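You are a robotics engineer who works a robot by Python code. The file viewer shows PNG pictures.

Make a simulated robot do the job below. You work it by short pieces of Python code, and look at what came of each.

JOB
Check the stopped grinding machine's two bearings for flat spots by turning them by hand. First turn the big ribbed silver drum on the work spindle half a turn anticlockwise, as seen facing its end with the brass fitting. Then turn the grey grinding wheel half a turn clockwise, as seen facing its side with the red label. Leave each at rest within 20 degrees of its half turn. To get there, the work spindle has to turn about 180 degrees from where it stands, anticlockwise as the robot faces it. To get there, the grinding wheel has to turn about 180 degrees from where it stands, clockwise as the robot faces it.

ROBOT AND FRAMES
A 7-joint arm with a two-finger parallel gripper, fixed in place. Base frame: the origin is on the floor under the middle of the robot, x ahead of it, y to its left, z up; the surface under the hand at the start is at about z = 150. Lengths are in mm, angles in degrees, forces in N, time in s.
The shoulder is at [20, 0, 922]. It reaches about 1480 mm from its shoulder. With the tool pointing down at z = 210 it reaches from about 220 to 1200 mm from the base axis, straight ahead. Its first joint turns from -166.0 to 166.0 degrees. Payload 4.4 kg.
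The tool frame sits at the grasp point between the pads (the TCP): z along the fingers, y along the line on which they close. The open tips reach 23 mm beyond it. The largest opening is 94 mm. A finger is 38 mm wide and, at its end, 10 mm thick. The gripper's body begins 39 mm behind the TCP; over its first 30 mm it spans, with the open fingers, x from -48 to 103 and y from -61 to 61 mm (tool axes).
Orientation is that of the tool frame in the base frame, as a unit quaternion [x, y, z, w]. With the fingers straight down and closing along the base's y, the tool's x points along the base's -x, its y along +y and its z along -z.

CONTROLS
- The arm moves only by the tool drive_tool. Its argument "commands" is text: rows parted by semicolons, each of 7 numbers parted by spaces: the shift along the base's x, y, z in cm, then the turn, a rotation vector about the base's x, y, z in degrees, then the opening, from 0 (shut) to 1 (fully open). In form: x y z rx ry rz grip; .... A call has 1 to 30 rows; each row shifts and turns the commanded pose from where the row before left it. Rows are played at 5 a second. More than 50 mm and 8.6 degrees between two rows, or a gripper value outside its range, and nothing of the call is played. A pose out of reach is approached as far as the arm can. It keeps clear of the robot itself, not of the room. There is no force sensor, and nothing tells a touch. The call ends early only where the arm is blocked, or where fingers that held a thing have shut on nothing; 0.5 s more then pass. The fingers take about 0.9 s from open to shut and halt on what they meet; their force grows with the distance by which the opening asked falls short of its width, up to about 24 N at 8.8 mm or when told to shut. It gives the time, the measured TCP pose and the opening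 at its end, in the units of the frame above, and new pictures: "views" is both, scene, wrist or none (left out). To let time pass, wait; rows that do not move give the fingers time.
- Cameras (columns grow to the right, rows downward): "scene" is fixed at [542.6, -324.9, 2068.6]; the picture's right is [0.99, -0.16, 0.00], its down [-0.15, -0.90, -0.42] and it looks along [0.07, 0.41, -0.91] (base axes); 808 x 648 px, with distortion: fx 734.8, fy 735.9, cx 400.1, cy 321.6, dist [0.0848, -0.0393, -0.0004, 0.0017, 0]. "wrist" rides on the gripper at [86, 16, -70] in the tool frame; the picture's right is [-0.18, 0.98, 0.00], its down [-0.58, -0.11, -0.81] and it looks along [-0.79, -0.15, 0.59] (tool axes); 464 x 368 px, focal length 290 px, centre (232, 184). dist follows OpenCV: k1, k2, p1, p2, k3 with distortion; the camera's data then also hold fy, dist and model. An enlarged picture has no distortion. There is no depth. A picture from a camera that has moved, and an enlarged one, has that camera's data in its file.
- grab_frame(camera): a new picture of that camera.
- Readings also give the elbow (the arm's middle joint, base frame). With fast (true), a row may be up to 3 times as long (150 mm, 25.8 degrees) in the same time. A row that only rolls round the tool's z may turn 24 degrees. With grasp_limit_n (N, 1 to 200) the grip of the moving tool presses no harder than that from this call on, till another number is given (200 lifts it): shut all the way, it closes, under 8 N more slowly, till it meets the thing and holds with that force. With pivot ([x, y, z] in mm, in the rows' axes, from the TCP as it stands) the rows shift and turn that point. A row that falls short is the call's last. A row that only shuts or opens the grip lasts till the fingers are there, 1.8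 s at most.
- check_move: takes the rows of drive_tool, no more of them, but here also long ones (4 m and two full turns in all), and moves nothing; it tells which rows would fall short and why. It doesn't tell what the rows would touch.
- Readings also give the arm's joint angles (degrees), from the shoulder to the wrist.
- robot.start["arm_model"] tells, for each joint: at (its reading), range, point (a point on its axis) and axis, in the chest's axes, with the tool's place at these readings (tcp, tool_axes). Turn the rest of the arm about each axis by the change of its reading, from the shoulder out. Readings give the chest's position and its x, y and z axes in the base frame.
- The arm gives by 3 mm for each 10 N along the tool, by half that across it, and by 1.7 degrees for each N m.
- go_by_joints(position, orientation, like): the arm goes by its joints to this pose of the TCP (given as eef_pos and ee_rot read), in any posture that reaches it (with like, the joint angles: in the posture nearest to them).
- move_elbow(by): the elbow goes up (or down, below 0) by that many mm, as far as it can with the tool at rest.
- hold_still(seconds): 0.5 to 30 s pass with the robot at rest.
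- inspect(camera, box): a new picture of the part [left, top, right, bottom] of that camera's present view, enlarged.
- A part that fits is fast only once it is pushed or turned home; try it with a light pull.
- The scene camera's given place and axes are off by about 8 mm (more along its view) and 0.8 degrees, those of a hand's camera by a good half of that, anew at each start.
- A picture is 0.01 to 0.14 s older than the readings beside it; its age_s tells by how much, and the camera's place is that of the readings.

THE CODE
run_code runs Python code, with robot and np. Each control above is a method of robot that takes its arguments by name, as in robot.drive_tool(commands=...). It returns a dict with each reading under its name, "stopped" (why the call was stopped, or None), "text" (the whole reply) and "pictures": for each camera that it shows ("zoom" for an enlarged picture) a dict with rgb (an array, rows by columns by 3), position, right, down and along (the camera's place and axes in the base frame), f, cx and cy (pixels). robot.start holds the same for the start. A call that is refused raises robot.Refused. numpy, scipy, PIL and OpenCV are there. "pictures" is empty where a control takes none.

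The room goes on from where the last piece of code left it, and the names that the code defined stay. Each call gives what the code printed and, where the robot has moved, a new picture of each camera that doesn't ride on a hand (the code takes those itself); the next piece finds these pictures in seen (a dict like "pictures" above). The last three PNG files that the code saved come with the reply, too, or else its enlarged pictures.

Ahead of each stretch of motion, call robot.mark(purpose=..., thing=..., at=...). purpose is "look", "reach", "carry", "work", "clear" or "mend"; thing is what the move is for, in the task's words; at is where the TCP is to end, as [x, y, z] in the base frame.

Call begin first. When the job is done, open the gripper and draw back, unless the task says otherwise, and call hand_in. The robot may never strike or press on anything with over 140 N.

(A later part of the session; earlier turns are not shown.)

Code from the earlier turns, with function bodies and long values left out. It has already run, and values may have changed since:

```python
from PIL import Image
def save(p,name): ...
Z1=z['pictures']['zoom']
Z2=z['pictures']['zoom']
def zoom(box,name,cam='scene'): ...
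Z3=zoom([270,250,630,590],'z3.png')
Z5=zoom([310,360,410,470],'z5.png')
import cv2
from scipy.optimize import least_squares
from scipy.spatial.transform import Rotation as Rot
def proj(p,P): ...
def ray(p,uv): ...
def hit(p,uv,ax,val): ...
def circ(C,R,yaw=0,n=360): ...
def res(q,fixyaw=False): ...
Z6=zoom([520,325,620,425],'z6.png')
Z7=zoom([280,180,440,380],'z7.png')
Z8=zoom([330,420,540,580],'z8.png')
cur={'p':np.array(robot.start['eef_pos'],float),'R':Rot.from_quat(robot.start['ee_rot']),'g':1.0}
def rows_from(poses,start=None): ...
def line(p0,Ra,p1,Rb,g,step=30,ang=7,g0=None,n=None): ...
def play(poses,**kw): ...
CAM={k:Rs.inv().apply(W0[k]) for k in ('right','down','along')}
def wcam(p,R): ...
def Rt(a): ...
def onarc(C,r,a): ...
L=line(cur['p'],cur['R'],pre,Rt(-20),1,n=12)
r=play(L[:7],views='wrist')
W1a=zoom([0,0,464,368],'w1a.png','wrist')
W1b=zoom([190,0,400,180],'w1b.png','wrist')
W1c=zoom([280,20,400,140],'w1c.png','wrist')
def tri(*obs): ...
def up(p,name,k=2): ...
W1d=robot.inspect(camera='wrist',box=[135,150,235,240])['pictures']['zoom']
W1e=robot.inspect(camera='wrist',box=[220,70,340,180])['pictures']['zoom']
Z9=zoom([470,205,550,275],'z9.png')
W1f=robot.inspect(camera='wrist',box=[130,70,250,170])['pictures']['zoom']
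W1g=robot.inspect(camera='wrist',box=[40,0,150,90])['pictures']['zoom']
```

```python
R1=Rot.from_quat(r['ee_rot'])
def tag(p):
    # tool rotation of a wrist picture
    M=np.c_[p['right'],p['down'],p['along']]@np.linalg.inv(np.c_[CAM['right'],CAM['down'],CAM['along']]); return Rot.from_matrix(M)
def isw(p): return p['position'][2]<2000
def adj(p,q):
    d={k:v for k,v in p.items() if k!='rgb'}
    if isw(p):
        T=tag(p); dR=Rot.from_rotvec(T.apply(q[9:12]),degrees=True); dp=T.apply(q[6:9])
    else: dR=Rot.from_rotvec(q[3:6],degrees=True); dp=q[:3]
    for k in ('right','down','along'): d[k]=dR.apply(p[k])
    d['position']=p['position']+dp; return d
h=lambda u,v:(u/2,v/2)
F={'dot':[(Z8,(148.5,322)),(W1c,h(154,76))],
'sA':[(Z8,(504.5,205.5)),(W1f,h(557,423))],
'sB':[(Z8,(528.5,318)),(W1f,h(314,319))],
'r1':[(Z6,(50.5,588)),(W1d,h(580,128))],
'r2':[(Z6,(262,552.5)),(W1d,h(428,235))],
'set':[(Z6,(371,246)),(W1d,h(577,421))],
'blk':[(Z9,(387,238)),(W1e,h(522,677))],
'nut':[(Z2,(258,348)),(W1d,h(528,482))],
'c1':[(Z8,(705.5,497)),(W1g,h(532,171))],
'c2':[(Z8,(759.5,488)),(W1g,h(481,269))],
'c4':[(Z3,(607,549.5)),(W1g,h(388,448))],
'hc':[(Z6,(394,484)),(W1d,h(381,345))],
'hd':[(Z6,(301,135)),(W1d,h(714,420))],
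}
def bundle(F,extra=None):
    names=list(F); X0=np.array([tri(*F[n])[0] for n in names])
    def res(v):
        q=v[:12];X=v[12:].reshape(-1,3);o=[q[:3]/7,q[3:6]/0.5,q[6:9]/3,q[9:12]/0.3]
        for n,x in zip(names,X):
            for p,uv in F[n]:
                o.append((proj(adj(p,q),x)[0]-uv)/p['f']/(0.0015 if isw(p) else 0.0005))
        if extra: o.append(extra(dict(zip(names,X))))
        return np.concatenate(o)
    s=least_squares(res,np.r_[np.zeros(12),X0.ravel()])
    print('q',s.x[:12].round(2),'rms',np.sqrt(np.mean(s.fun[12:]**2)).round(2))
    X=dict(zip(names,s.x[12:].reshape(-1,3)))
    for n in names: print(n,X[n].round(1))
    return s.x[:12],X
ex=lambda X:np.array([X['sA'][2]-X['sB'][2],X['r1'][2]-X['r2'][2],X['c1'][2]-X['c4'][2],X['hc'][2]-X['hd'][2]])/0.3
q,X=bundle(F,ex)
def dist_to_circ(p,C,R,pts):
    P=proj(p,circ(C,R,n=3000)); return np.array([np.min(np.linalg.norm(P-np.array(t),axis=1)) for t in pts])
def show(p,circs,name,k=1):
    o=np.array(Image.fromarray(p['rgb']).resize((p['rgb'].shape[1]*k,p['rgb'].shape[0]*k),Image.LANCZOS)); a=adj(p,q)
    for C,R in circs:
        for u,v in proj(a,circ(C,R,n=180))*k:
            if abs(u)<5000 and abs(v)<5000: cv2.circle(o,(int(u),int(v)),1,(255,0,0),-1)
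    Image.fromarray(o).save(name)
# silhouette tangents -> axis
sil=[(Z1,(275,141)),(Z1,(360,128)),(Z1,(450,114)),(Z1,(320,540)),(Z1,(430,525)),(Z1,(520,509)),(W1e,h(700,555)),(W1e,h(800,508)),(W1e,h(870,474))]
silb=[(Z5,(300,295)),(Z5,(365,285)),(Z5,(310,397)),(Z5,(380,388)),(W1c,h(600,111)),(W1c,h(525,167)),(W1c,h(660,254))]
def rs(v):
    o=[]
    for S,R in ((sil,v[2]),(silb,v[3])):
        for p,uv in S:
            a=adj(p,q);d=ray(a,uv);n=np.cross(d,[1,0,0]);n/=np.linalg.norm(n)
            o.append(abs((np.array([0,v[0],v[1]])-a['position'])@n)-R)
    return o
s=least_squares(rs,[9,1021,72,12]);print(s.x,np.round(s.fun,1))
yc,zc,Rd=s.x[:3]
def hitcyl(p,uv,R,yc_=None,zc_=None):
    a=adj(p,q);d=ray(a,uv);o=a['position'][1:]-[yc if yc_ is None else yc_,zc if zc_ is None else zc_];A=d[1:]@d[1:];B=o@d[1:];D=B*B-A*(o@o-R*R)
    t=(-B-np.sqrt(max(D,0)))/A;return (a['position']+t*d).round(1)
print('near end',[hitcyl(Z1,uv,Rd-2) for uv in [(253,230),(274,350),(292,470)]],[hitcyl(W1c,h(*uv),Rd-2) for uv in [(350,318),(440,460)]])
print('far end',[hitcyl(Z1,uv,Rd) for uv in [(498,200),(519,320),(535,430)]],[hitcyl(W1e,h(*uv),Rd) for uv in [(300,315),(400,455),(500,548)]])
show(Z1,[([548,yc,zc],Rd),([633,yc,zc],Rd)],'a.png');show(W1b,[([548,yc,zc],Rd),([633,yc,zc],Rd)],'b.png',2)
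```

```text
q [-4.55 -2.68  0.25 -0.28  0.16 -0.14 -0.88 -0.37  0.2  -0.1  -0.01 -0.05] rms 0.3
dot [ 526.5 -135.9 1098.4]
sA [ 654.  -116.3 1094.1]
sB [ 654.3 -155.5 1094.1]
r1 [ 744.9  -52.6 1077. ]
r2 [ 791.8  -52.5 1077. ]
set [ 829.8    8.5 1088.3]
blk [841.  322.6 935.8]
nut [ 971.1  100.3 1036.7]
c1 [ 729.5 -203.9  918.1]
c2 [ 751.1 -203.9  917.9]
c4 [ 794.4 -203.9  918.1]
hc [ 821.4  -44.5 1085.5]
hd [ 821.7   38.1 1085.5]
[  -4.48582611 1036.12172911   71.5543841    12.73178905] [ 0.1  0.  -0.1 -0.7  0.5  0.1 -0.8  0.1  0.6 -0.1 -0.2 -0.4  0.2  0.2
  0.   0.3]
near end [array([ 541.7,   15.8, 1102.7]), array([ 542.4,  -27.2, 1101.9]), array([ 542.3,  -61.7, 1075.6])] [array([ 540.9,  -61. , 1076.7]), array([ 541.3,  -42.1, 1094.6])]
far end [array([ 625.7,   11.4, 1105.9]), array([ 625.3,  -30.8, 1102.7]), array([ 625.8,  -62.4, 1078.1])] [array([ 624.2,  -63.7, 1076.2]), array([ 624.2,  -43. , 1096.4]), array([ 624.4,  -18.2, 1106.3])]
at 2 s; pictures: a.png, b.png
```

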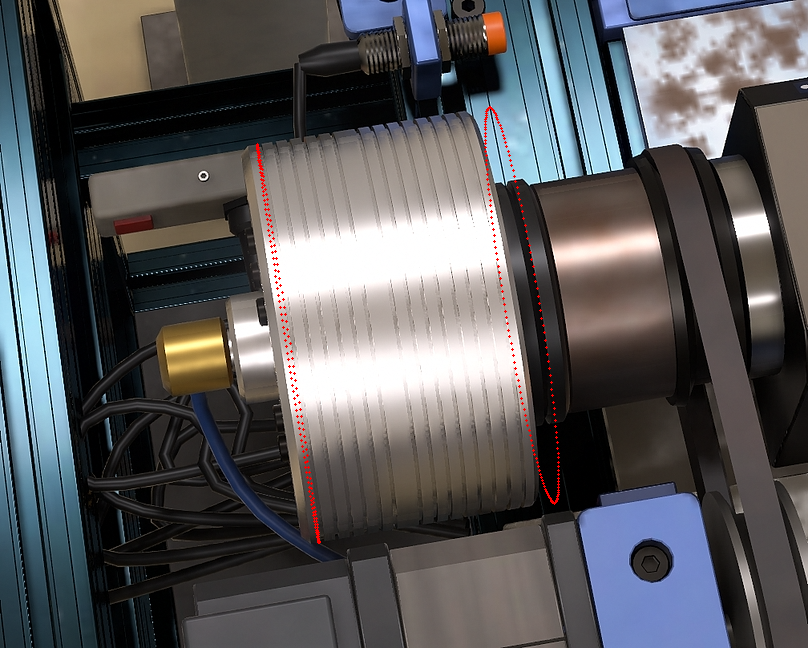

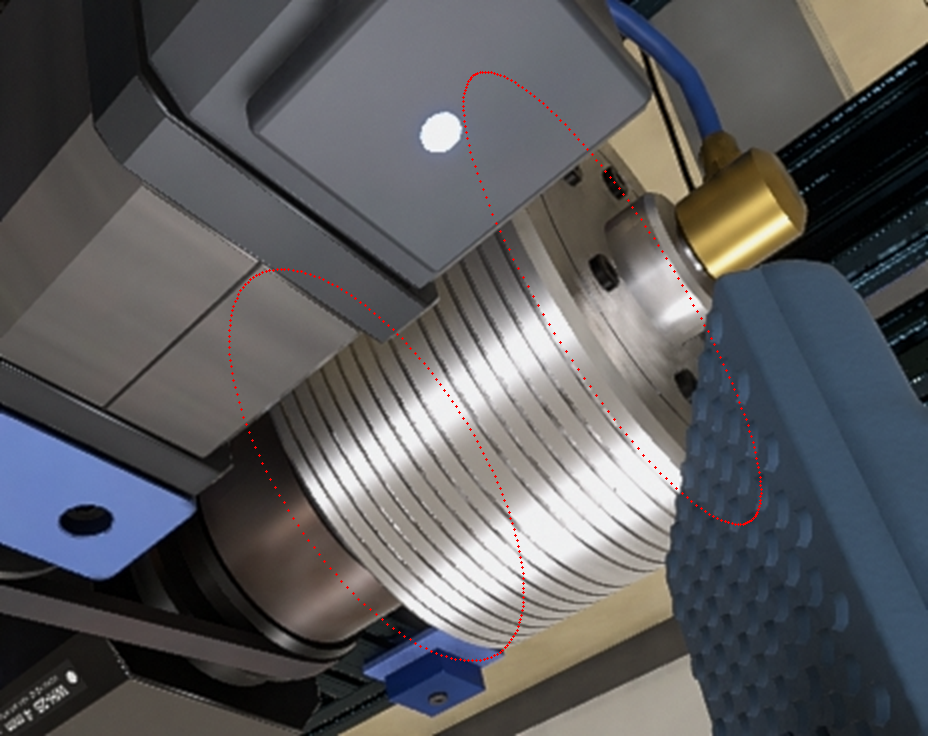

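```python
Cd=np.array([583.5,-4,1036.])
A0=-15
L2=line(cur['p'],cur['R'],onarc(Cd,128,A0),Rt(A0),1,step=28)
print(robot.check_move(commands=rows_from(L2+[(onarc(Cd,78,a),Rt(a),1) for a in np.arange(A0,A0+91,7.5)]))['text'])
robot.mark(purpose='reach',thing='big ribbed silver drum',at=list(onarc(Cd,78,A0).round()))
r=play(L2,views='wrist')
W2=r['pictures']['wrist']; up(W2,'a.png')
W2a=robot.inspect(camera='wrist',box=[90,0,390,238])['pictures']['zoom']
show(W2a,[([541.5,yc,zc],Rd),([625.5,yc,zc],Rd)],'b.png',2)
```

```text
every row is in reach
time_s: 3.8
eef_pos: [583.1, -35.2, 1158.9]
ee_rot: [0.701, -0.701, -0.092, -0.093]
gripper_width: 93.7
joint angles: [8.2, -13.8, 18.7, 113.5, 16.4, 64.7, -105.7]
elbow: [18.1, -1.6, 1581.6]
joints allow a turn about the tool's z of: [270.0, -60.0]
chest position: [0.0, 0.3, 922.0]
chest axes: [[1.0, 0.0, 0.0], [0.0, 1.0, 0.0], [0.0, 0.0, 1.0]]
err [-0.4  1.9 -0.7] [ 0.03 -0.08 -0.01]
at 4 s; pictures: scene, a.png, b.png
```

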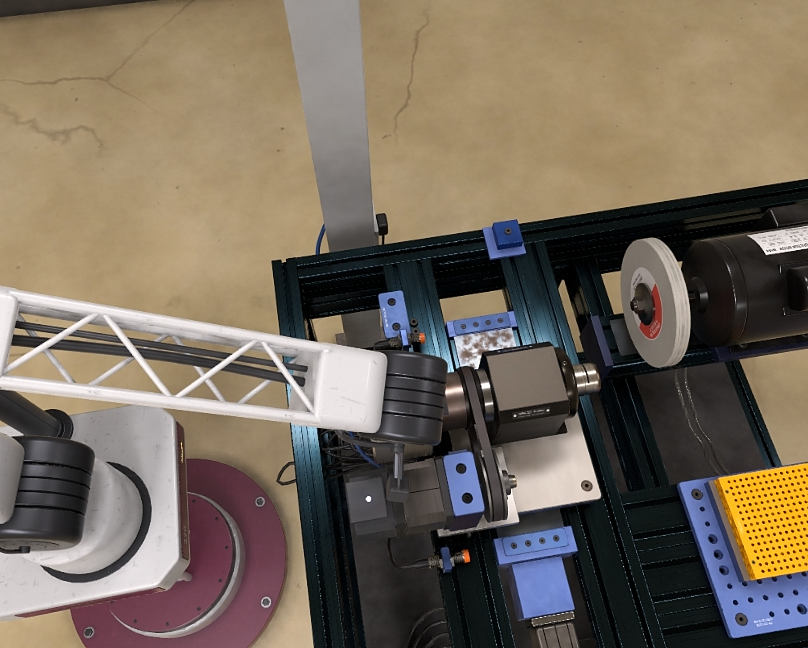

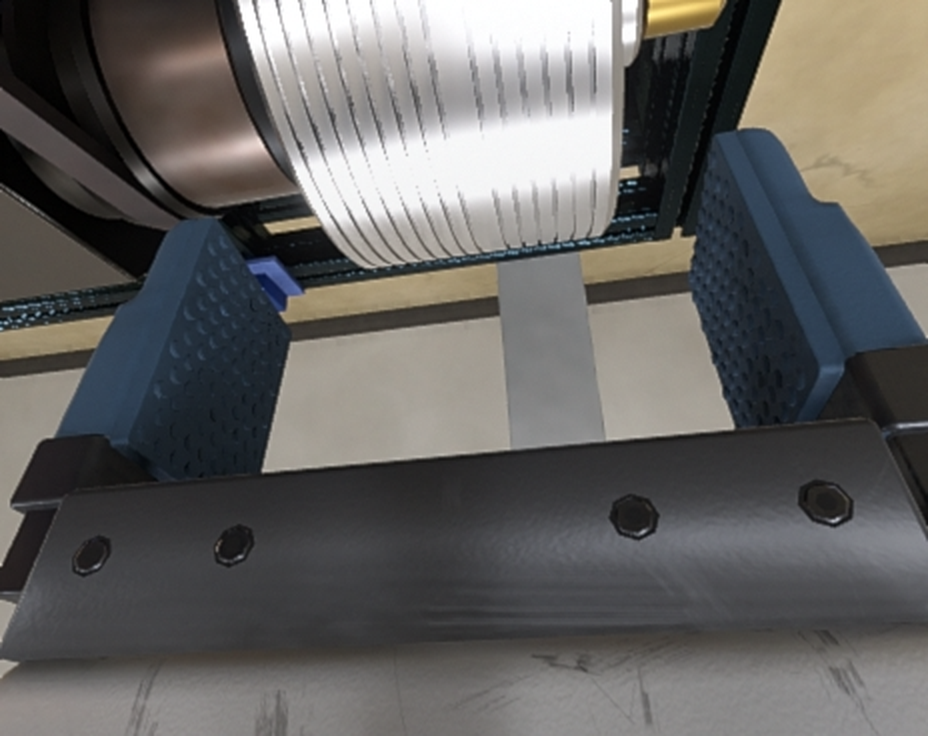

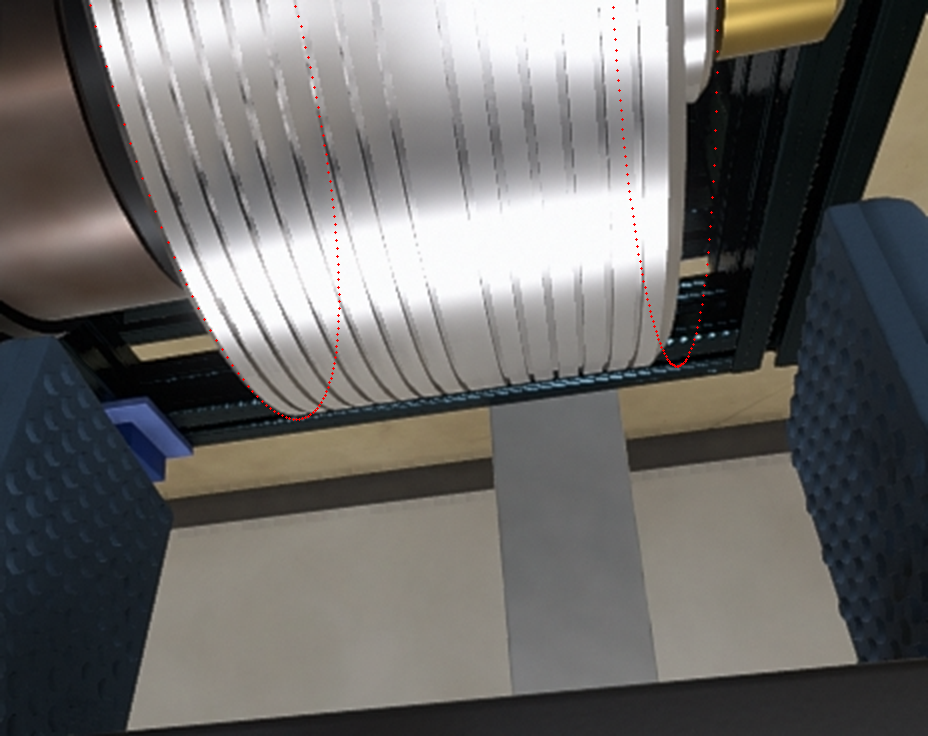

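```python
W2b=robot.inspect(camera='wrist',box=[60,90,170,177])['pictures']['zoom'];up(W2b,'a.png')
W2c=robot.inspect(camera='wrist',box=[305,55,425,150])['pictures']['zoom'];up(W2c,'b.png')
W2d=robot.inspect(camera='wrist',box=[280,0,380,79])['pictures']['zoom'];up(W2d,'c.png')
print('near',[hitcyl(W2a,h(*uv),Rd-2.5) for uv in [(683,50),(684,150),(680,270)]],[hitcyl(W2a,h(*uv),Rd) for uv in [(667,50),(669,150),(666,270)]])
print('far',[hitcyl(W2a,h(*uv),Rd) for uv in [(100,50),(130,150),(185,280)]])
a=adj(W2,q)
for uv in [(92,555),(233,545),(634,516),(826,502)]:
    d=ray(a,h(*uv)); T=Rot.from_quat(r['ee_rot']); o=T.inv().apply(a['position']-np.array(r['eef_pos'])); d=T.inv().apply(d)
    print((o+d*(-42-o[2])/d[2]).round(1))
```

```text
near [array([ 545.6,  -41.6, 1094.4]), array([ 545.5,  -29.8, 1100.4]), array([ 545.3,   -8.7, 1105. ])] [array([ 548.1,  -43.5, 1096.1]), array([ 548. ,  -32.1, 1102.1]), array([ 548.1,  -12.1, 1107.3])]
far [array([ 625.7,  -53.9, 1087.9]), array([ 625.9,  -43.7, 1095.9]), array([ 625.5,  -25. , 1104.7])]
[ 13.1 -53.1 -42. ]
[ 13.1 -31.1 -42. ]
[ 13.4  23.  -42. ]
[ 13.5  45.3 -42. ]
at 4 s; pictures: a.png, b.png, c.png
```

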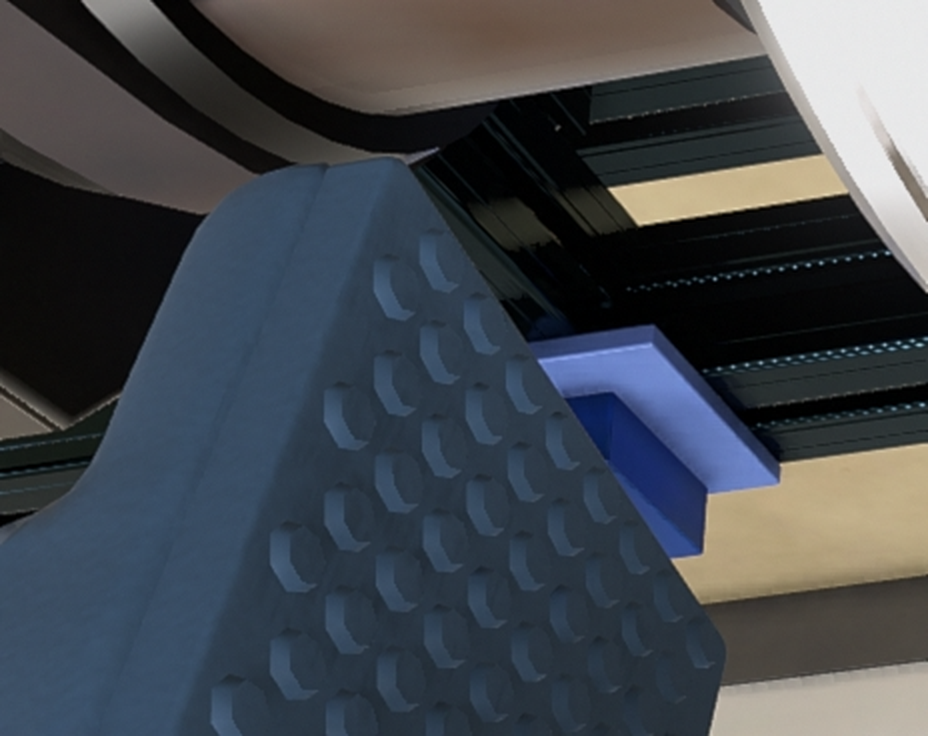

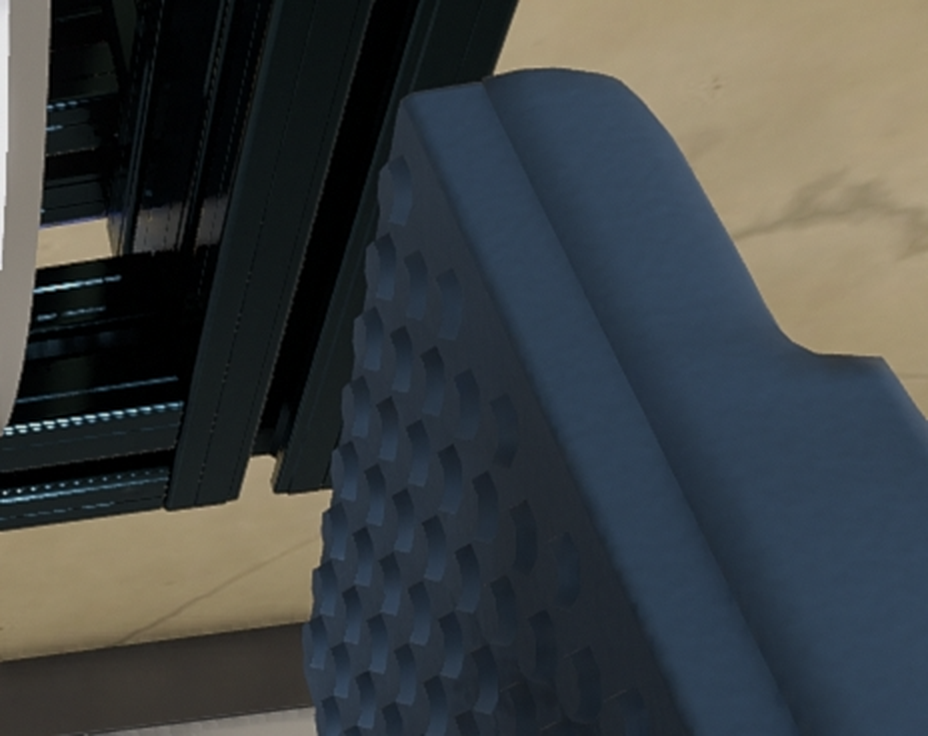

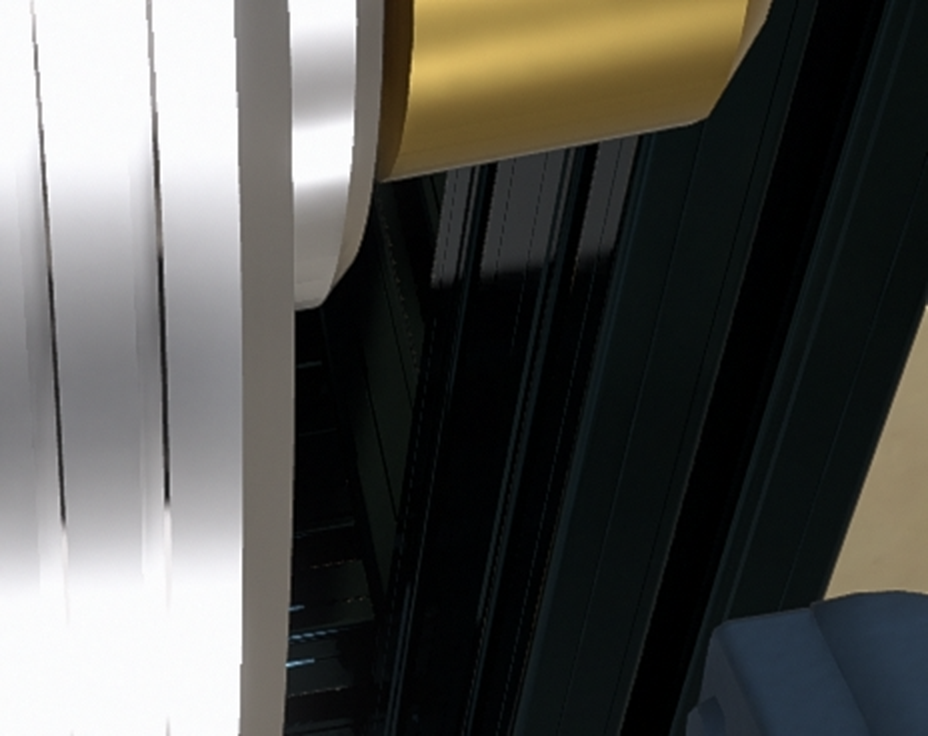

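```python
T2=Rot.from_quat(r['ee_rot']);P2=np.array(r['eef_pos'])
def toolray(p,uv,q):
    a=adj(p,q); return T2.inv().apply(a['position']-P2),T2.inv().apply(ray(a,uv))
def tz(p,uv,q,z):
    o,d=toolray(p,uv,q);return o+d*(z-o[2])/d[2]
print([tz(*t,q,22).round(1) for t in [(W2b,h(402,160)),(W2c,h(402,100)),(W2b,h(724,650)),(W2c,h(306,630))]])
sil2=sil+[(W2a,h(400,400)),(W2a,h(520,383)),(W2a,h(620,369))]
silb2=silb+[(W2d,h(420,175)),(W2d,h(680,125))]
edges=[(0,0,Z1,(262,230)),(0,-2.5,Z1,(253,230)),(0,-2.5,Z1,(274,350)),(0,-2.5,Z1,(292,470)),(0,-2.5,W1c,h(350,318)),(0,-2.5,W1c,h(440,460)),
(0,-2.5,W2a,h(683,50)),(0,-2.5,W2a,h(684,150)),(0,-2.5,W2a,h(680,270)),
(1,0,Z1,(498,200)),(1,0,Z1,(519,320)),(1,0,Z1,(535,430)),(1,0,W1e,h(300,315)),(1,0,W1e,h(400,455)),(1,0,W1e,h(500,548)),
(1,0,W2a,h(100,50)),(1,0,W2a,h(130,150)),(1,0,W2a,h(185,280))][1:]
F['pl1']=[(Z9,(218,496)),(W2b,h(652,343))]
F['pl2']=[(Z9,(149,212)),(W2b,h(778,482))]
F['fr']=[(Z7,(117,262)),(W2c,h(338,488))]
F.pop('fr')
def full():
    names=list(F); X0=np.array([tri(*F[n])[0] for n in names])
    def res(v):
        q=v[:12];D=v[12:18];Xs=v[18:].reshape(-1,3);o=[q[:3]/7,q[3:6]/0.5,q[6:9]/3,q[9:12]/0.3]
        cache={}
        def A(p):
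            if id(p) not in cache: cache[id(p)]=adj(p,q)
            return cache[id(p)]
        for n,x in zip(names,Xs):
            for p,uv in F[n]: o.append((proj(A(p),x)[0]-uv)/p['f']/(0.002 if isw(p) else 0.0005))
        o.append(ex(dict(zip(names,Xs))))
        for S,R in ((sil2,D[2]),(silb2,D[3])):
            for p,uv in S:
                a=A(p);d=ray(a,uv);n=np.cross(d,[1,0,0]);n/=np.linalg.norm(n)
                o.append([(abs((np.array([0,D[0],D[1]])-a['position'])@n)-R)/0.7])
        for e,dr,p,uv in edges:
            a=A(p);d=ray(a,uv);oo=a['position'][1:]-D[:2];AA=d[1:]@d[1:];B=oo@d[1:];DD=B*B-AA*(oo@oo-(D[2]+dr)**2)
            t=(-B-np.sqrt(max(DD,0)))/AA;o.append([((a['position']+t*d)[0]-D[4+e])/0.8])
        for u1,u2,z in [((W2,h(92,555)),(W2,h(826,502)),-42),((W2,h(233,545)),(W2,h(634,516)),-42)]:
            a_,b_=tz(*u1,q,z),tz(*u2,q,z); o.append([(a_[1]+b_[1])/6,(a_[0]-b_[0])/0.7])
        for u1,u2,z in [((W2b,h(402,160)),(W2c,h(402,100)),22),((W2b,h(724,650)),(W2c,h(306,630)),22)]:
            a_,b_=tz(*u1,q,z),tz(*u2,q,z); o.append([(a_[1]+b_[1])/0.8])
        return np.concatenate(o)
    s=least_squares(res,np.r_[q,yc,zc,Rd,12.7,542,625,X0.ravel()])
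    cov=np.linalg.inv(s.jac.T@s.jac)
    print('q',s.x[:12].round(2),'rms',np.sqrt(np.mean(s.fun[12:]**2)).round(2)); print('drum',s.x[12:18].round(1),np.sqrt(np.diag(cov))[12:18].round(1))
    X=dict(zip(names,s.x[18:].reshape(-1,3)))
    print({n:X[n].round(1) for n in names}); return s.x[:12],s.x[12:18],X
q,D,X=full(); yc,zc,Rd=D[:3]
print([tz(*t,q,22).round(1) for t in [(W2b,h(402,160)),(W2c,h(402,100)),(W2b,h(724,650)),(W2c,h(306,630))]])
def rad(p,uv):
    a=adj(p,q);d=ray(a,uv);n=np.cross(d,[1,0,0]);n/=np.linalg.norm(n);return abs((np.array([0,yc,zc])-a['position'])@n)
print('collar',rad(Z1,(520,179)),rad(Z1,(555,423)))
for uv in [(405,285),(420,150),(355,135),(528,455)]:
    P=hit(adj(W1c,q),h(*uv),0,D[4]-3);print('screw',np.hypot(P[1]-yc,P[2]-zc).round(1),np.degrees(np.arctan2(P[1]-yc,P[2]-zc)).round(1))
```

```text
[array([ 20.7, -47. ,  22. ]), array([21.1, 47.1, 22. ]), array([-15.8, -47.2,  22. ]), array([-12.2,  47. ,  22. ])]
q [-5.43 -3.03  8.81 -0.21 -0.01 -0.21 -3.01 -1.05  3.99 -0.11  0.15 -0.09] rms 0.39
drum [   2.3 1027.2   72.8   13.   544.7  629.1] [1.5 3.4 0.5 0.2 0.6 0.9]
{'dot': array([ 528.9, -132.2, 1092.1]), 'sA': array([ 658.2, -112.1, 1087.6]), 'sB': array([ 658.4, -152. , 1087.6]), 'r1': array([ 751. ,  -47.1, 1069.4]), 'r2': array([ 798.6,  -47. , 1069.4]), 'set': array([ 837.5,   15.2, 1080.4]), 'blk': array([850.4, 336.7, 923.1]), 'nut': array([ 982.2,  109.3, 1027. ]), 'c1': array([ 735.5, -200.9,  907.7]), 'c2': array([ 757.5, -201. ,  907.6]), 'c4': array([ 801.6, -201. ,  907.7]), 'hc': array([ 828.9,  -38.8, 1077.7]), 'hd': array([ 829.4,   45.2, 1077.7]), 'pl1': array([810.3, 297.1, 901.1]), 'pl2': array([811. , 363.8, 900. ])}
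[array([ 21.6, -44.9,  22. ]), array([22. , 45.1, 22. ]), array([-13.2, -45. ,  22. ]), array([-9.8, 45. , 22. ])]
collar 45.007707490345155 44.76877892263727
screw 41.0 -58.4
screw 37.4 -178.5
screw 37.6 -115.0
screw 41.5 -3.9
at 4 s; pictures: none, as the robot has not moved
```

```python
import inspect as _i
ex0=ex
def full(extraq=None):
    names=list(F); X0=np.array([tri(*F[n])[0] for n in names])
    def res(v):
        q=v[:12];D=v[12:18];Xs=v[18:].reshape(-1,3);o=[q[:3]/[6,6,9],q[3:6]/0.5,q[6:9]/3,q[9:12]/0.3]
        cache={}
        def A(p):
            if id(p) not in cache: cache[id(p)]=adj(p,q)
            return cache[id(p)]
        for n,x in zip(names,Xs):
            for p,uv in F[n]: o.append((proj(A(p),x)[0]-uv)/p['f']/(0.002 if isw(p) else 0.0005))
        o.append(ex(dict(zip(names,Xs))))
        for S,R in ((sil2,D[2]),(silb2,D[3])):
            for p,uv in S:
                a=A(p);d=ray(a,uv);n=np.cross(d,[1,0,0]);n/=np.linalg.norm(n)
                o.append([(abs((np.array([0,D[0],D[1]])-a['position'])@n)-R)/0.7])
        for e,dr,p,uv in edges:
            a=A(p);d=ray(a,uv);oo=a['position'][1:]-D[:2];AA=d[1:]@d[1:];B=oo@d[1:];DD=B*B-AA*(oo@oo-(D[2]+dr)**2)
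            t=(-B-np.sqrt(max(DD,0)))/AA;o.append([((a['position']+t*d)[0]-D[4+e])/0.8])
        tips=[tz(*t,q,22.5) for t in [(W2b,h(402,160)),(W2c,h(402,100)),(W2b,h(724,650)),(W2c,h(306,630))]]
        o.append([(tips[0][1]+47.3)/0.7,(tips[1][1]-47.3)/0.7,(tips[2][1]+47)/0.7,(tips[3][1]-47)/0.7,(tips[0][0]+tips[2][0])/2])
        return np.concatenate(o)
    s=least_squares(res,np.r_[q,yc,zc,Rd,12.7,542,625,X0.ravel()])
    cov=np.linalg.inv(s.jac.T@s.jac)
    print('q',s.x[:12].round(2),'rms',np.sqrt(np.mean(s.fun[12:]**2)).round(2)); print('drum',s.x[12:18].round(1),np.sqrt(np.diag(cov))[12:18].round(1))
    X=dict(zip(names,s.x[18:].reshape(-1,3)))
    print({n:X[n].round(1) for n in names}); return s.x[:12],s.x[12:18],X
q,D,X=full(); yc,zc,Rd=D[:3]
print([tz(*t,q,22.5).round(1) for t in [(W2b,h(402,160)),(W2c,h(402,100)),(W2b,h(724,650)),(W2c,h(306,630))]])
print('collar',rad(Z1,(520,179)),rad(Z1,(555,423)))
for uv in [(405,285),(420,150),(355,135),(528,455)]:
    P=hit(adj(W1c,q),h(*uv),0,D[4]-3);print('screw',np.hypot(P[1]-yc,P[2]-zc).round(1),np.degrees(np.arctan2(P[1]-yc,P[2]-zc)).round(1))
print('near',[hitcyl(W2a,h(*uv),Rd-2.5) for uv in [(683,50),(684,150),(680,270)]])
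print('far',[hitcyl(W2a,h(*uv),Rd) for uv in [(100,50),(130,150),(185,280)]])
Zc=zoom([330,400,490,540],'a.png')
```

```text
q [-5.740e+00 -1.430e+00  1.156e+01 -3.100e-01 -1.000e-02 -2.100e-01
 -3.360e+00 -2.100e-01  4.900e-01  5.000e-02  1.400e-01 -1.400e-01] rms 0.38
drum [   1.5 1030.9   72.7   12.9  544.3  628.5] [1.4 1.7 0.5 0.2 0.5 0.8]
{'dot': array([ 528.5, -132.6, 1095.9]), 'sA': array([ 657.5, -112.6, 1091.8]), 'sB': array([ 657.8, -152.4, 1091.8]), 'r1': array([ 750.1,  -47.9, 1073.8]), 'r2': array([ 797.7,  -47.8, 1073.8]), 'set': array([ 836.4,   14.3, 1084.9]), 'blk': array([849.1, 334.5, 927.7]), 'nut': array([ 980.5,  107.9, 1032. ]), 'c1': array([ 734.5, -201.7,  913.4]), 'c2': array([ 756.5, -201.7,  913.2]), 'c4': array([ 800.5, -201.8,  913.4]), 'hc': array([ 827.8,  -39.6, 1082.2]), 'hd': array([ 828.3,   44.2, 1082.2]), 'pl1': array([808.9, 294.4, 906.9]), 'pl2': array([809.6, 360.8, 905.9])}
[array([ 18.2, -47.1,  22.5]), array([18.9, 47.2, 22.5]), array([-18.2, -47.2,  22.5]), array([-14.3,  47. ,  22.5])]
collar 44.962320061858144 44.67897932033713
screw 41.4 -58.2
screw 36.4 -177.0
screw 37.9 -113.6
screw 41.6 -4.1
near [array([ 544.9,  -35.9, 1090.3]), array([ 544.7,  -23.7, 1096.5]), array([ 544.4,   -1.5, 1101.1])]
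far [array([ 628.1,  -48.5, 1083.7]), array([ 628.2,  -37.9, 1092. ]), array([ 627.8,  -18.2, 1100.9])]
at 4 s; pictures: a.png
```

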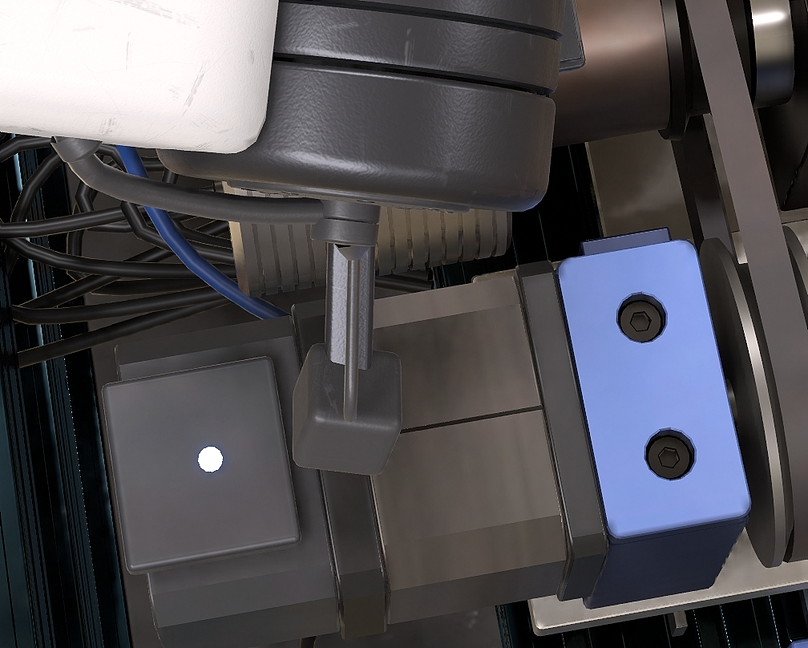

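```python
Cd=np.array([586.8,1.0,1031.]); RG=77
robot.mark(purpose='reach',thing='big ribbed silver drum',at=list(onarc(Cd,RG,A0).round()))
r=play([(onarc(Cd,rr,A0),Rt(A0),1) for rr in (118,104,92,83,RG)],views='wrist')
W3=r['pictures']['wrist']
show(W3,[([D[4],yc,zc],Rd-2.5),([D[5],yc,zc],Rd)],'a.png',2)
Z6b=zoom([520,325,620,425],'z6.png')
```

```text
time_s: 5.2
eef_pos: [587.9, -17.4, 1104.0]
ee_rot: [-0.701, 0.701, 0.093, 0.093]
gripper_width: 93.7
joint angles: [6.4, -12.8, 21.2, 115.1, 17.5, 59.4, -105.7]
elbow: [41.8, -2.7, 1582.0]
joints allow a turn about the tool's z of: [270.0, -60.0]
chest position: [0.0, 0.3, 922.0]
chest axes: [[1.0, 0.0, 0.0], [0.0, 1.0, 0.0], [0.0, 0.0, 1.0]]
err [ 1.1  1.5 -1.4] [ 0.11 -0.    0.  ]
at 5 s; pictures: scene, a.png, z6.png
```

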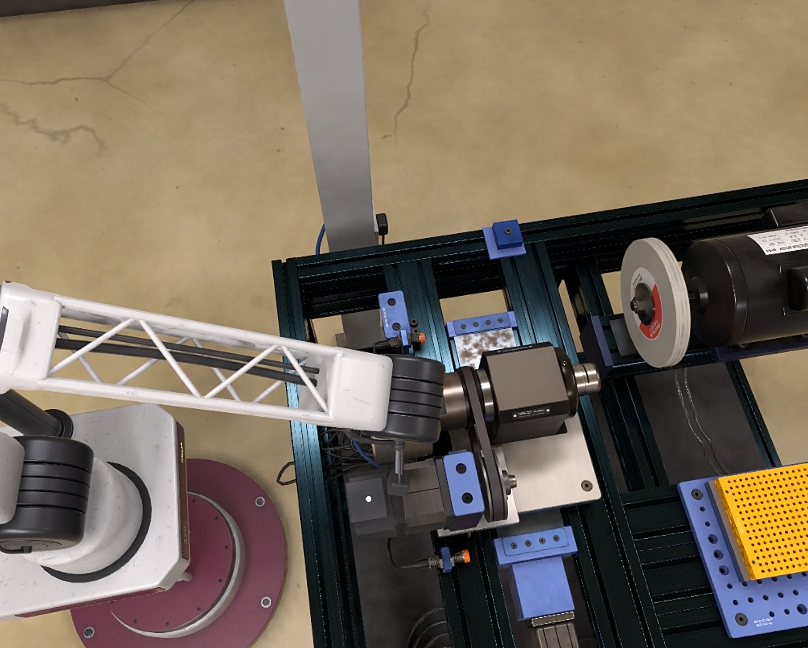

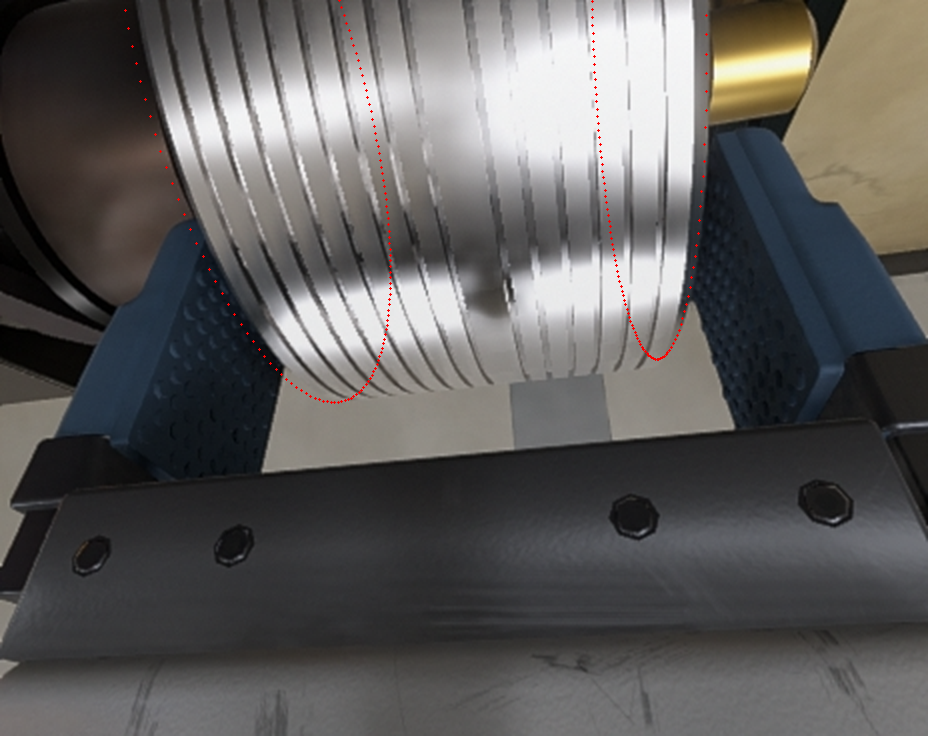

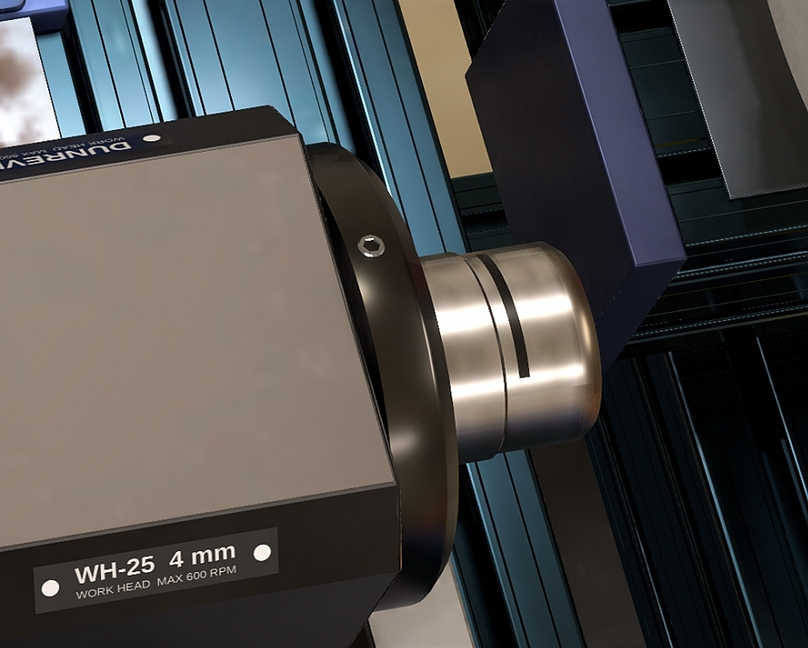

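```python
Cd=np.array([585.8,1.0,1031.])
robot.mark(purpose='reach',thing='big ribbed silver drum',at=list(onarc(Cd,RG,A0).round()))
r=play([(onarc(Cd,RG,A0),Rt(A0),0)],views='wrist')
up(r['pictures']['wrist'],'a.png')
Z6c=zoom([520,325,620,425],'z6.png')
Zp0=zoom([465,430,545,530],'zp.png')
```

```text
time_s: 6.0
eef_pos: [587.9, -17.2, 1104.0]
ee_rot: [-0.701, 0.701, 0.092, 0.093]
gripper_width: 85.9
joint angles: [6.4, -12.8, 21.2, 115.1, 17.5, 59.3, -105.7]
elbow: [41.8, -2.7, 1582.0]
joints allow a turn about the tool's z of: [270.0, -60.0]
chest position: [0.0, 0.3, 922.0]
chest axes: [[1.0, 0.0, 0.0], [0.0, 1.0, 0.0], [0.0, 0.0, 1.0]]
err [ 2.1  1.7 -1.4] [ 0.03 -0.08 -0.01]
at 6 s; pictures: scene, a.png, z6.png, zp.png
```

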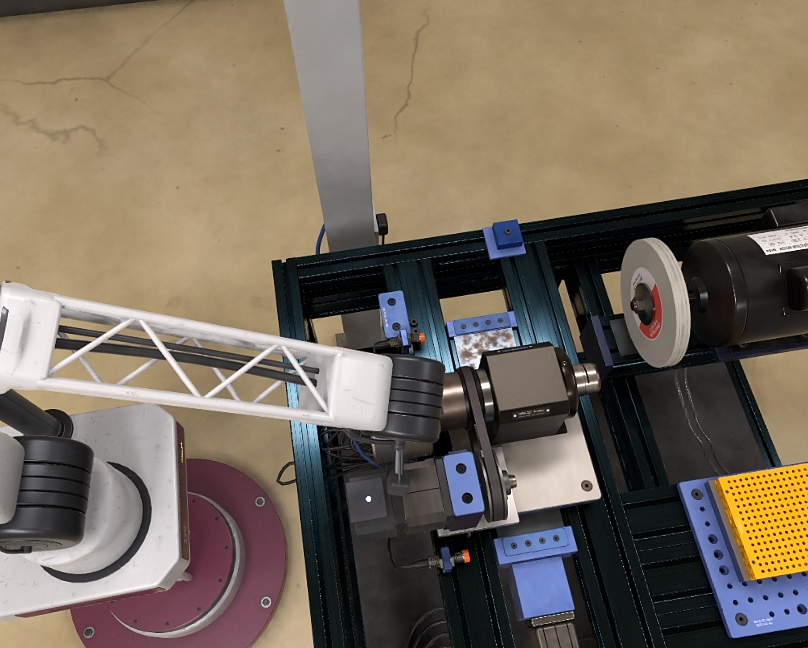

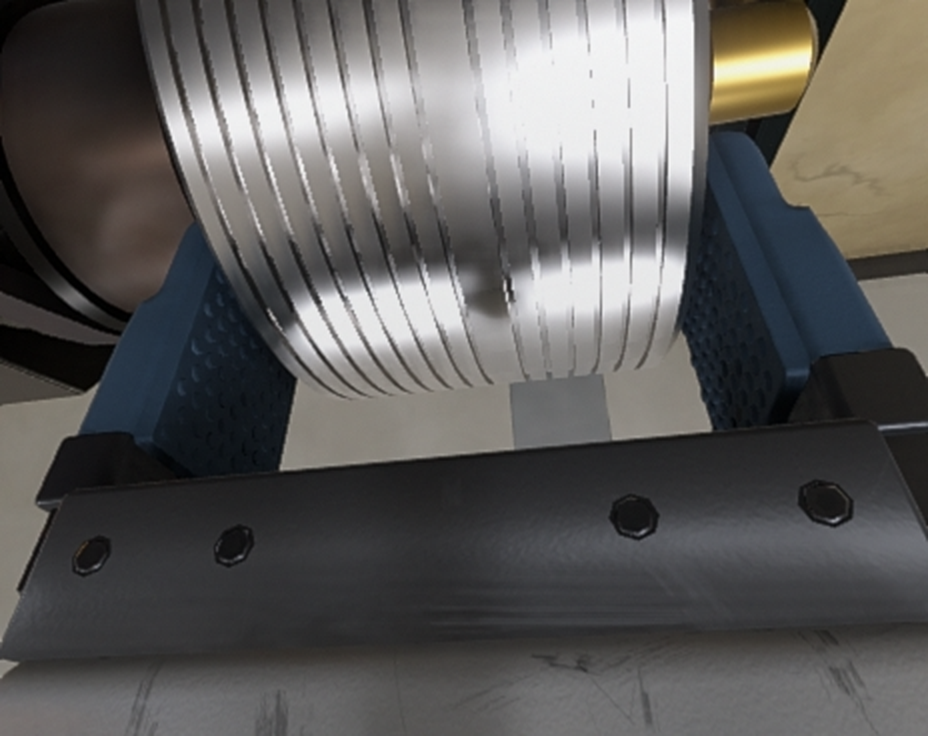

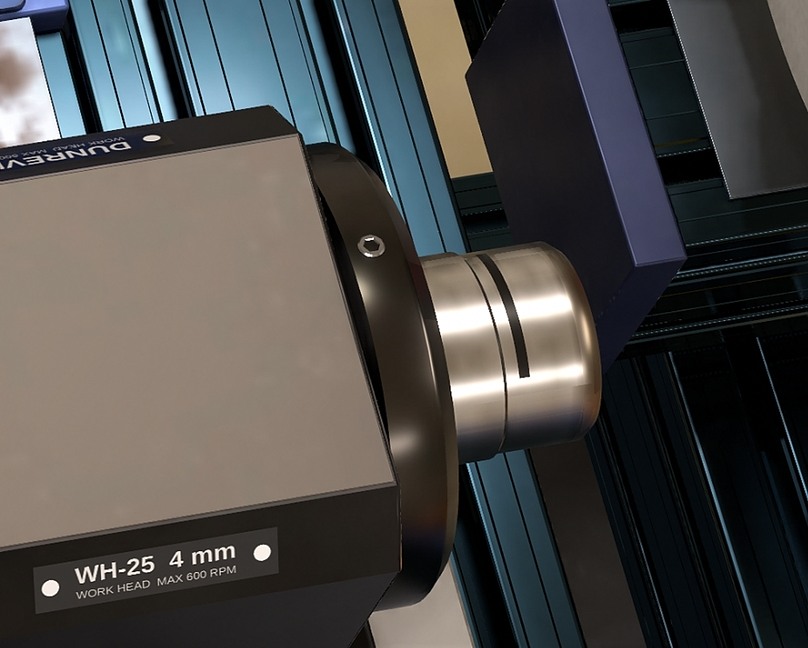

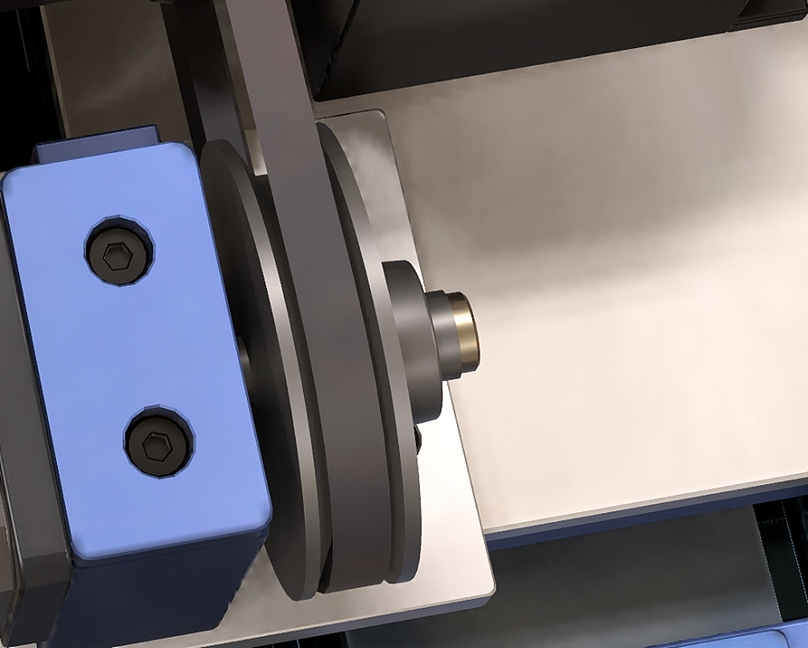

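```python
Cd=np.array([587,1.0,1031.])
robot.mark(purpose='work',thing='big ribbed silver drum',at=list(onarc(Cd,RG,A0+90).round()))
r=play([(onarc(Cd,RG,A0+a),Rt(A0+a),0) for a in (3,8,13.5,19,25,30)],views='wrist')
up(r['pictures']['wrist'],'a.png')
Z6d=zoom([520,325,620,425],'z6.png')
Zp1=zoom([320,380,540,530],'zp.png')
```

```text
time_s: 7.6
eef_pos: [587.5, 20.0, 1104.9]
ee_rot: [-0.7, 0.701, -0.095, -0.095]
gripper_width: 85.9
joint angles: [-6.8, -12.7, 21.2, 115.1, -17.9, 59.6, -73.6]
elbow: [42.9, 2.3, 1579.4]
joints allow a turn about the tool's z of: [240.0, -90.0]
chest position: [0.0, 0.2, 922.0]
chest axes: [[1.0, -0.0001, 0.0], [0.0001, 1.0, 0.0], [0.0, 0.0, 1.0]]
err [ 0.5 -0.9 -0.5] [-0.45 -0.01 -0.08]
at 8 s; pictures: scene, a.png, z6.png, zp.png
```

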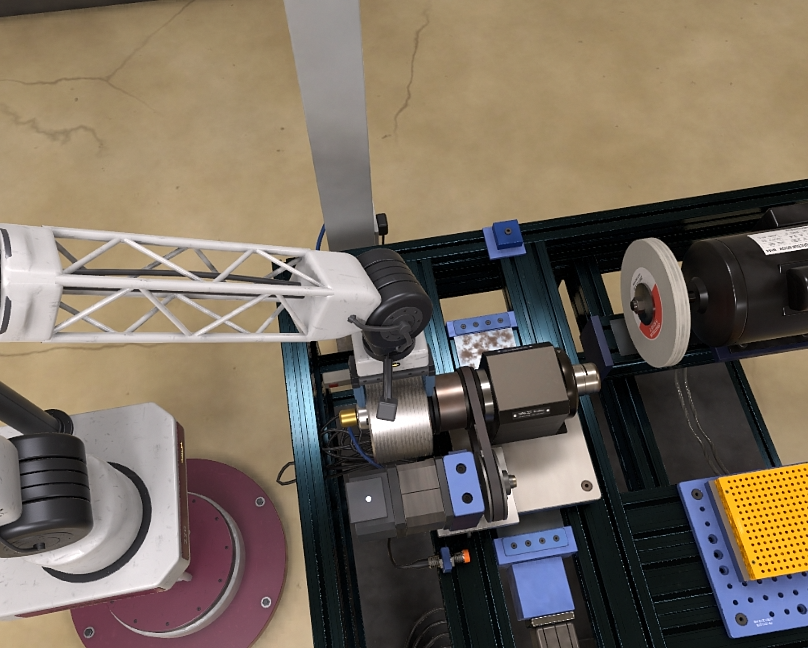

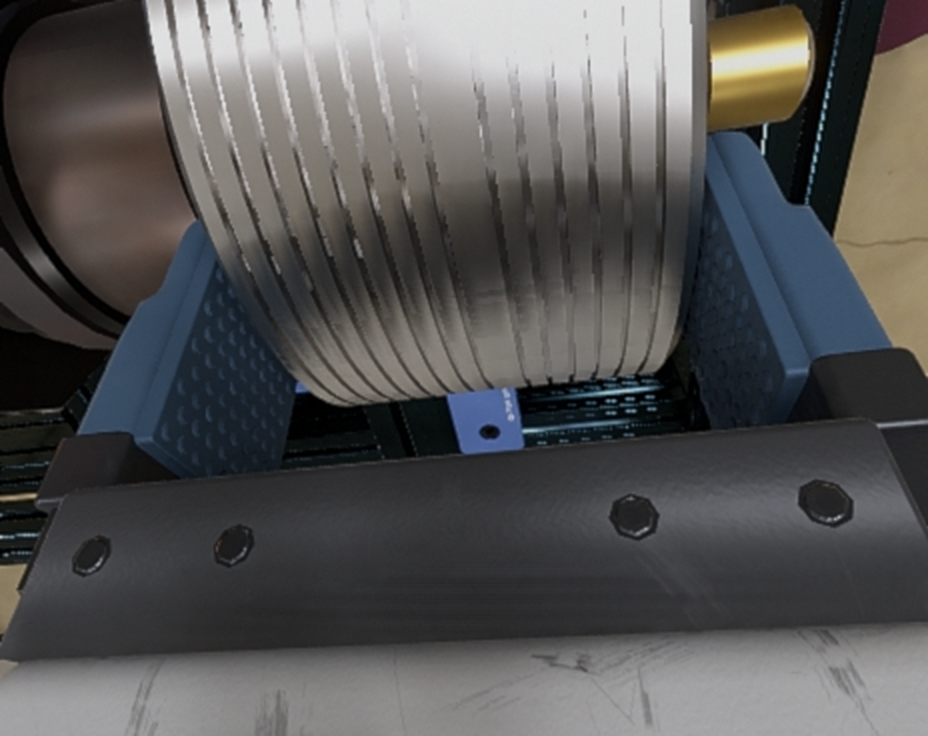

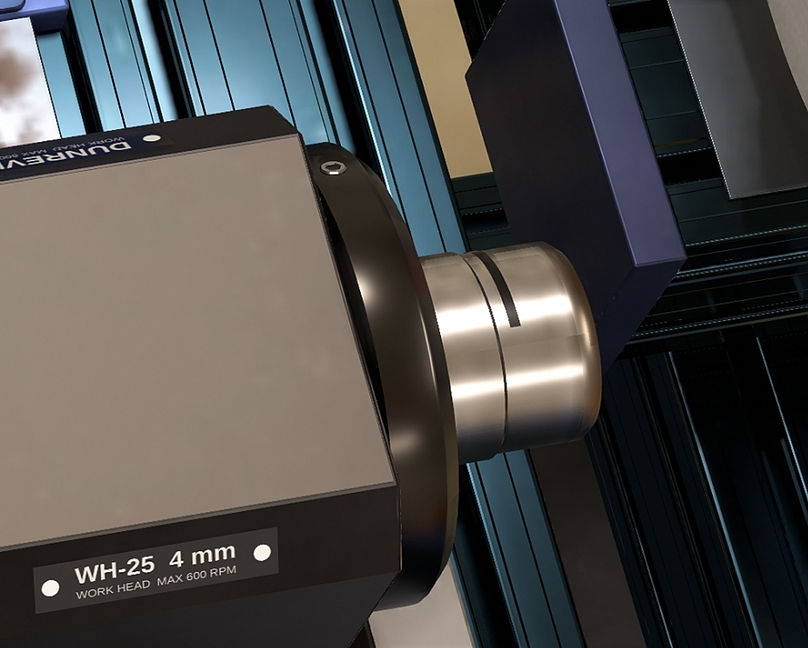

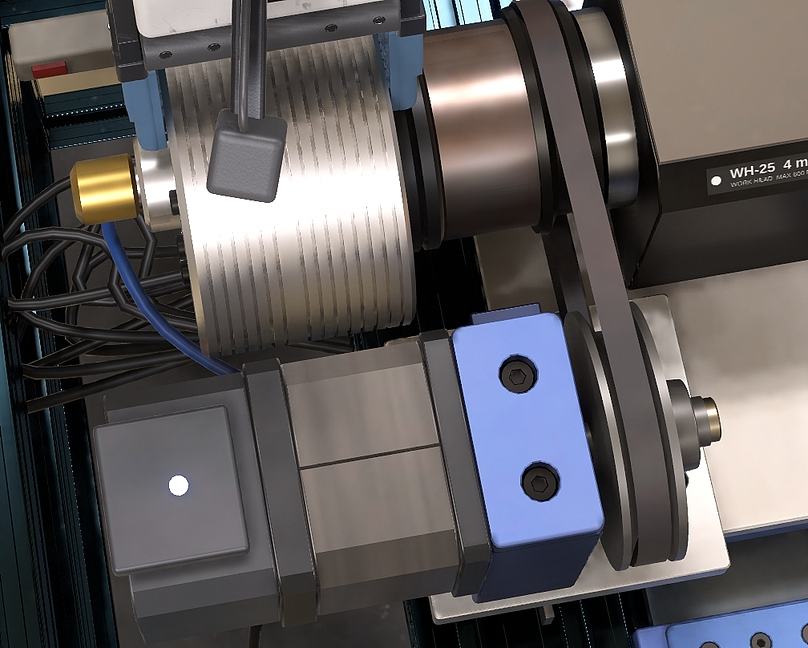

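```python
W4=r['pictures']['wrist']
ang=lambda P:np.degrees(np.arctan2(P[1]-yc,P[2]-zc))
Rset=np.hypot(X['set'][1]-yc,X['set'][2]-zc);print(Rset)
print([ang(hitcyl(Z6,uv,Rset)) for uv in [(371,246),(333,167)]])
Rn=(rad(Z6,(520,243))+rad(Z6,(560,445)))/2;print(Rn,rad(Z6,(520,243)))
print([ang(hitcyl(Z6,uv,Rn)) for uv in [(524.5,377),(515,326)]])
print('bracket screw',tri((adj(Z7,q),(506,394)),(adj(W4,q),h(489,432))),tri((adj(Z7,q),(521,474)),(adj(W4,q),h(489,432))))
for z in (910,940,970): print(z,hit(adj(Z7,q),(547,500),2,z).round(), hit(adj(Z5,q),(348,78),2,z).round())
print(rad(W4,h(450,394)),rad(W4,h(600,379)),rad(W3,h(450,388)),rad(W3,h(580,376)))
W4a=robot.inspect(camera='wrist',box=[140,160,360,240])['pictures']['zoom'];up(W4a,'a.png')
```

```text
55.42055716978619
[np.float64(13.226094199708802), np.float64(42.16684415310385)]
23.77654093551192 24.66788823225473
[np.float64(-32.05637670166176), np.float64(-3.4208866762188834)]
bracket screw (array([617.9, 237.6, 908.6]), [0.4, 0.4]) (array([607.8, 151.2, 996.6]), [4.6, 4.6])
910 [630. 171. 910.] [528. 116. 910.]
940 [627. 158. 940.] [528. 105. 940.]
970 [625. 146. 970.] [529.  93. 970.]
73.01017456328827 73.04954683134433 72.02169778323272 72.38890694644958
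at 8 s; pictures: a.png
```

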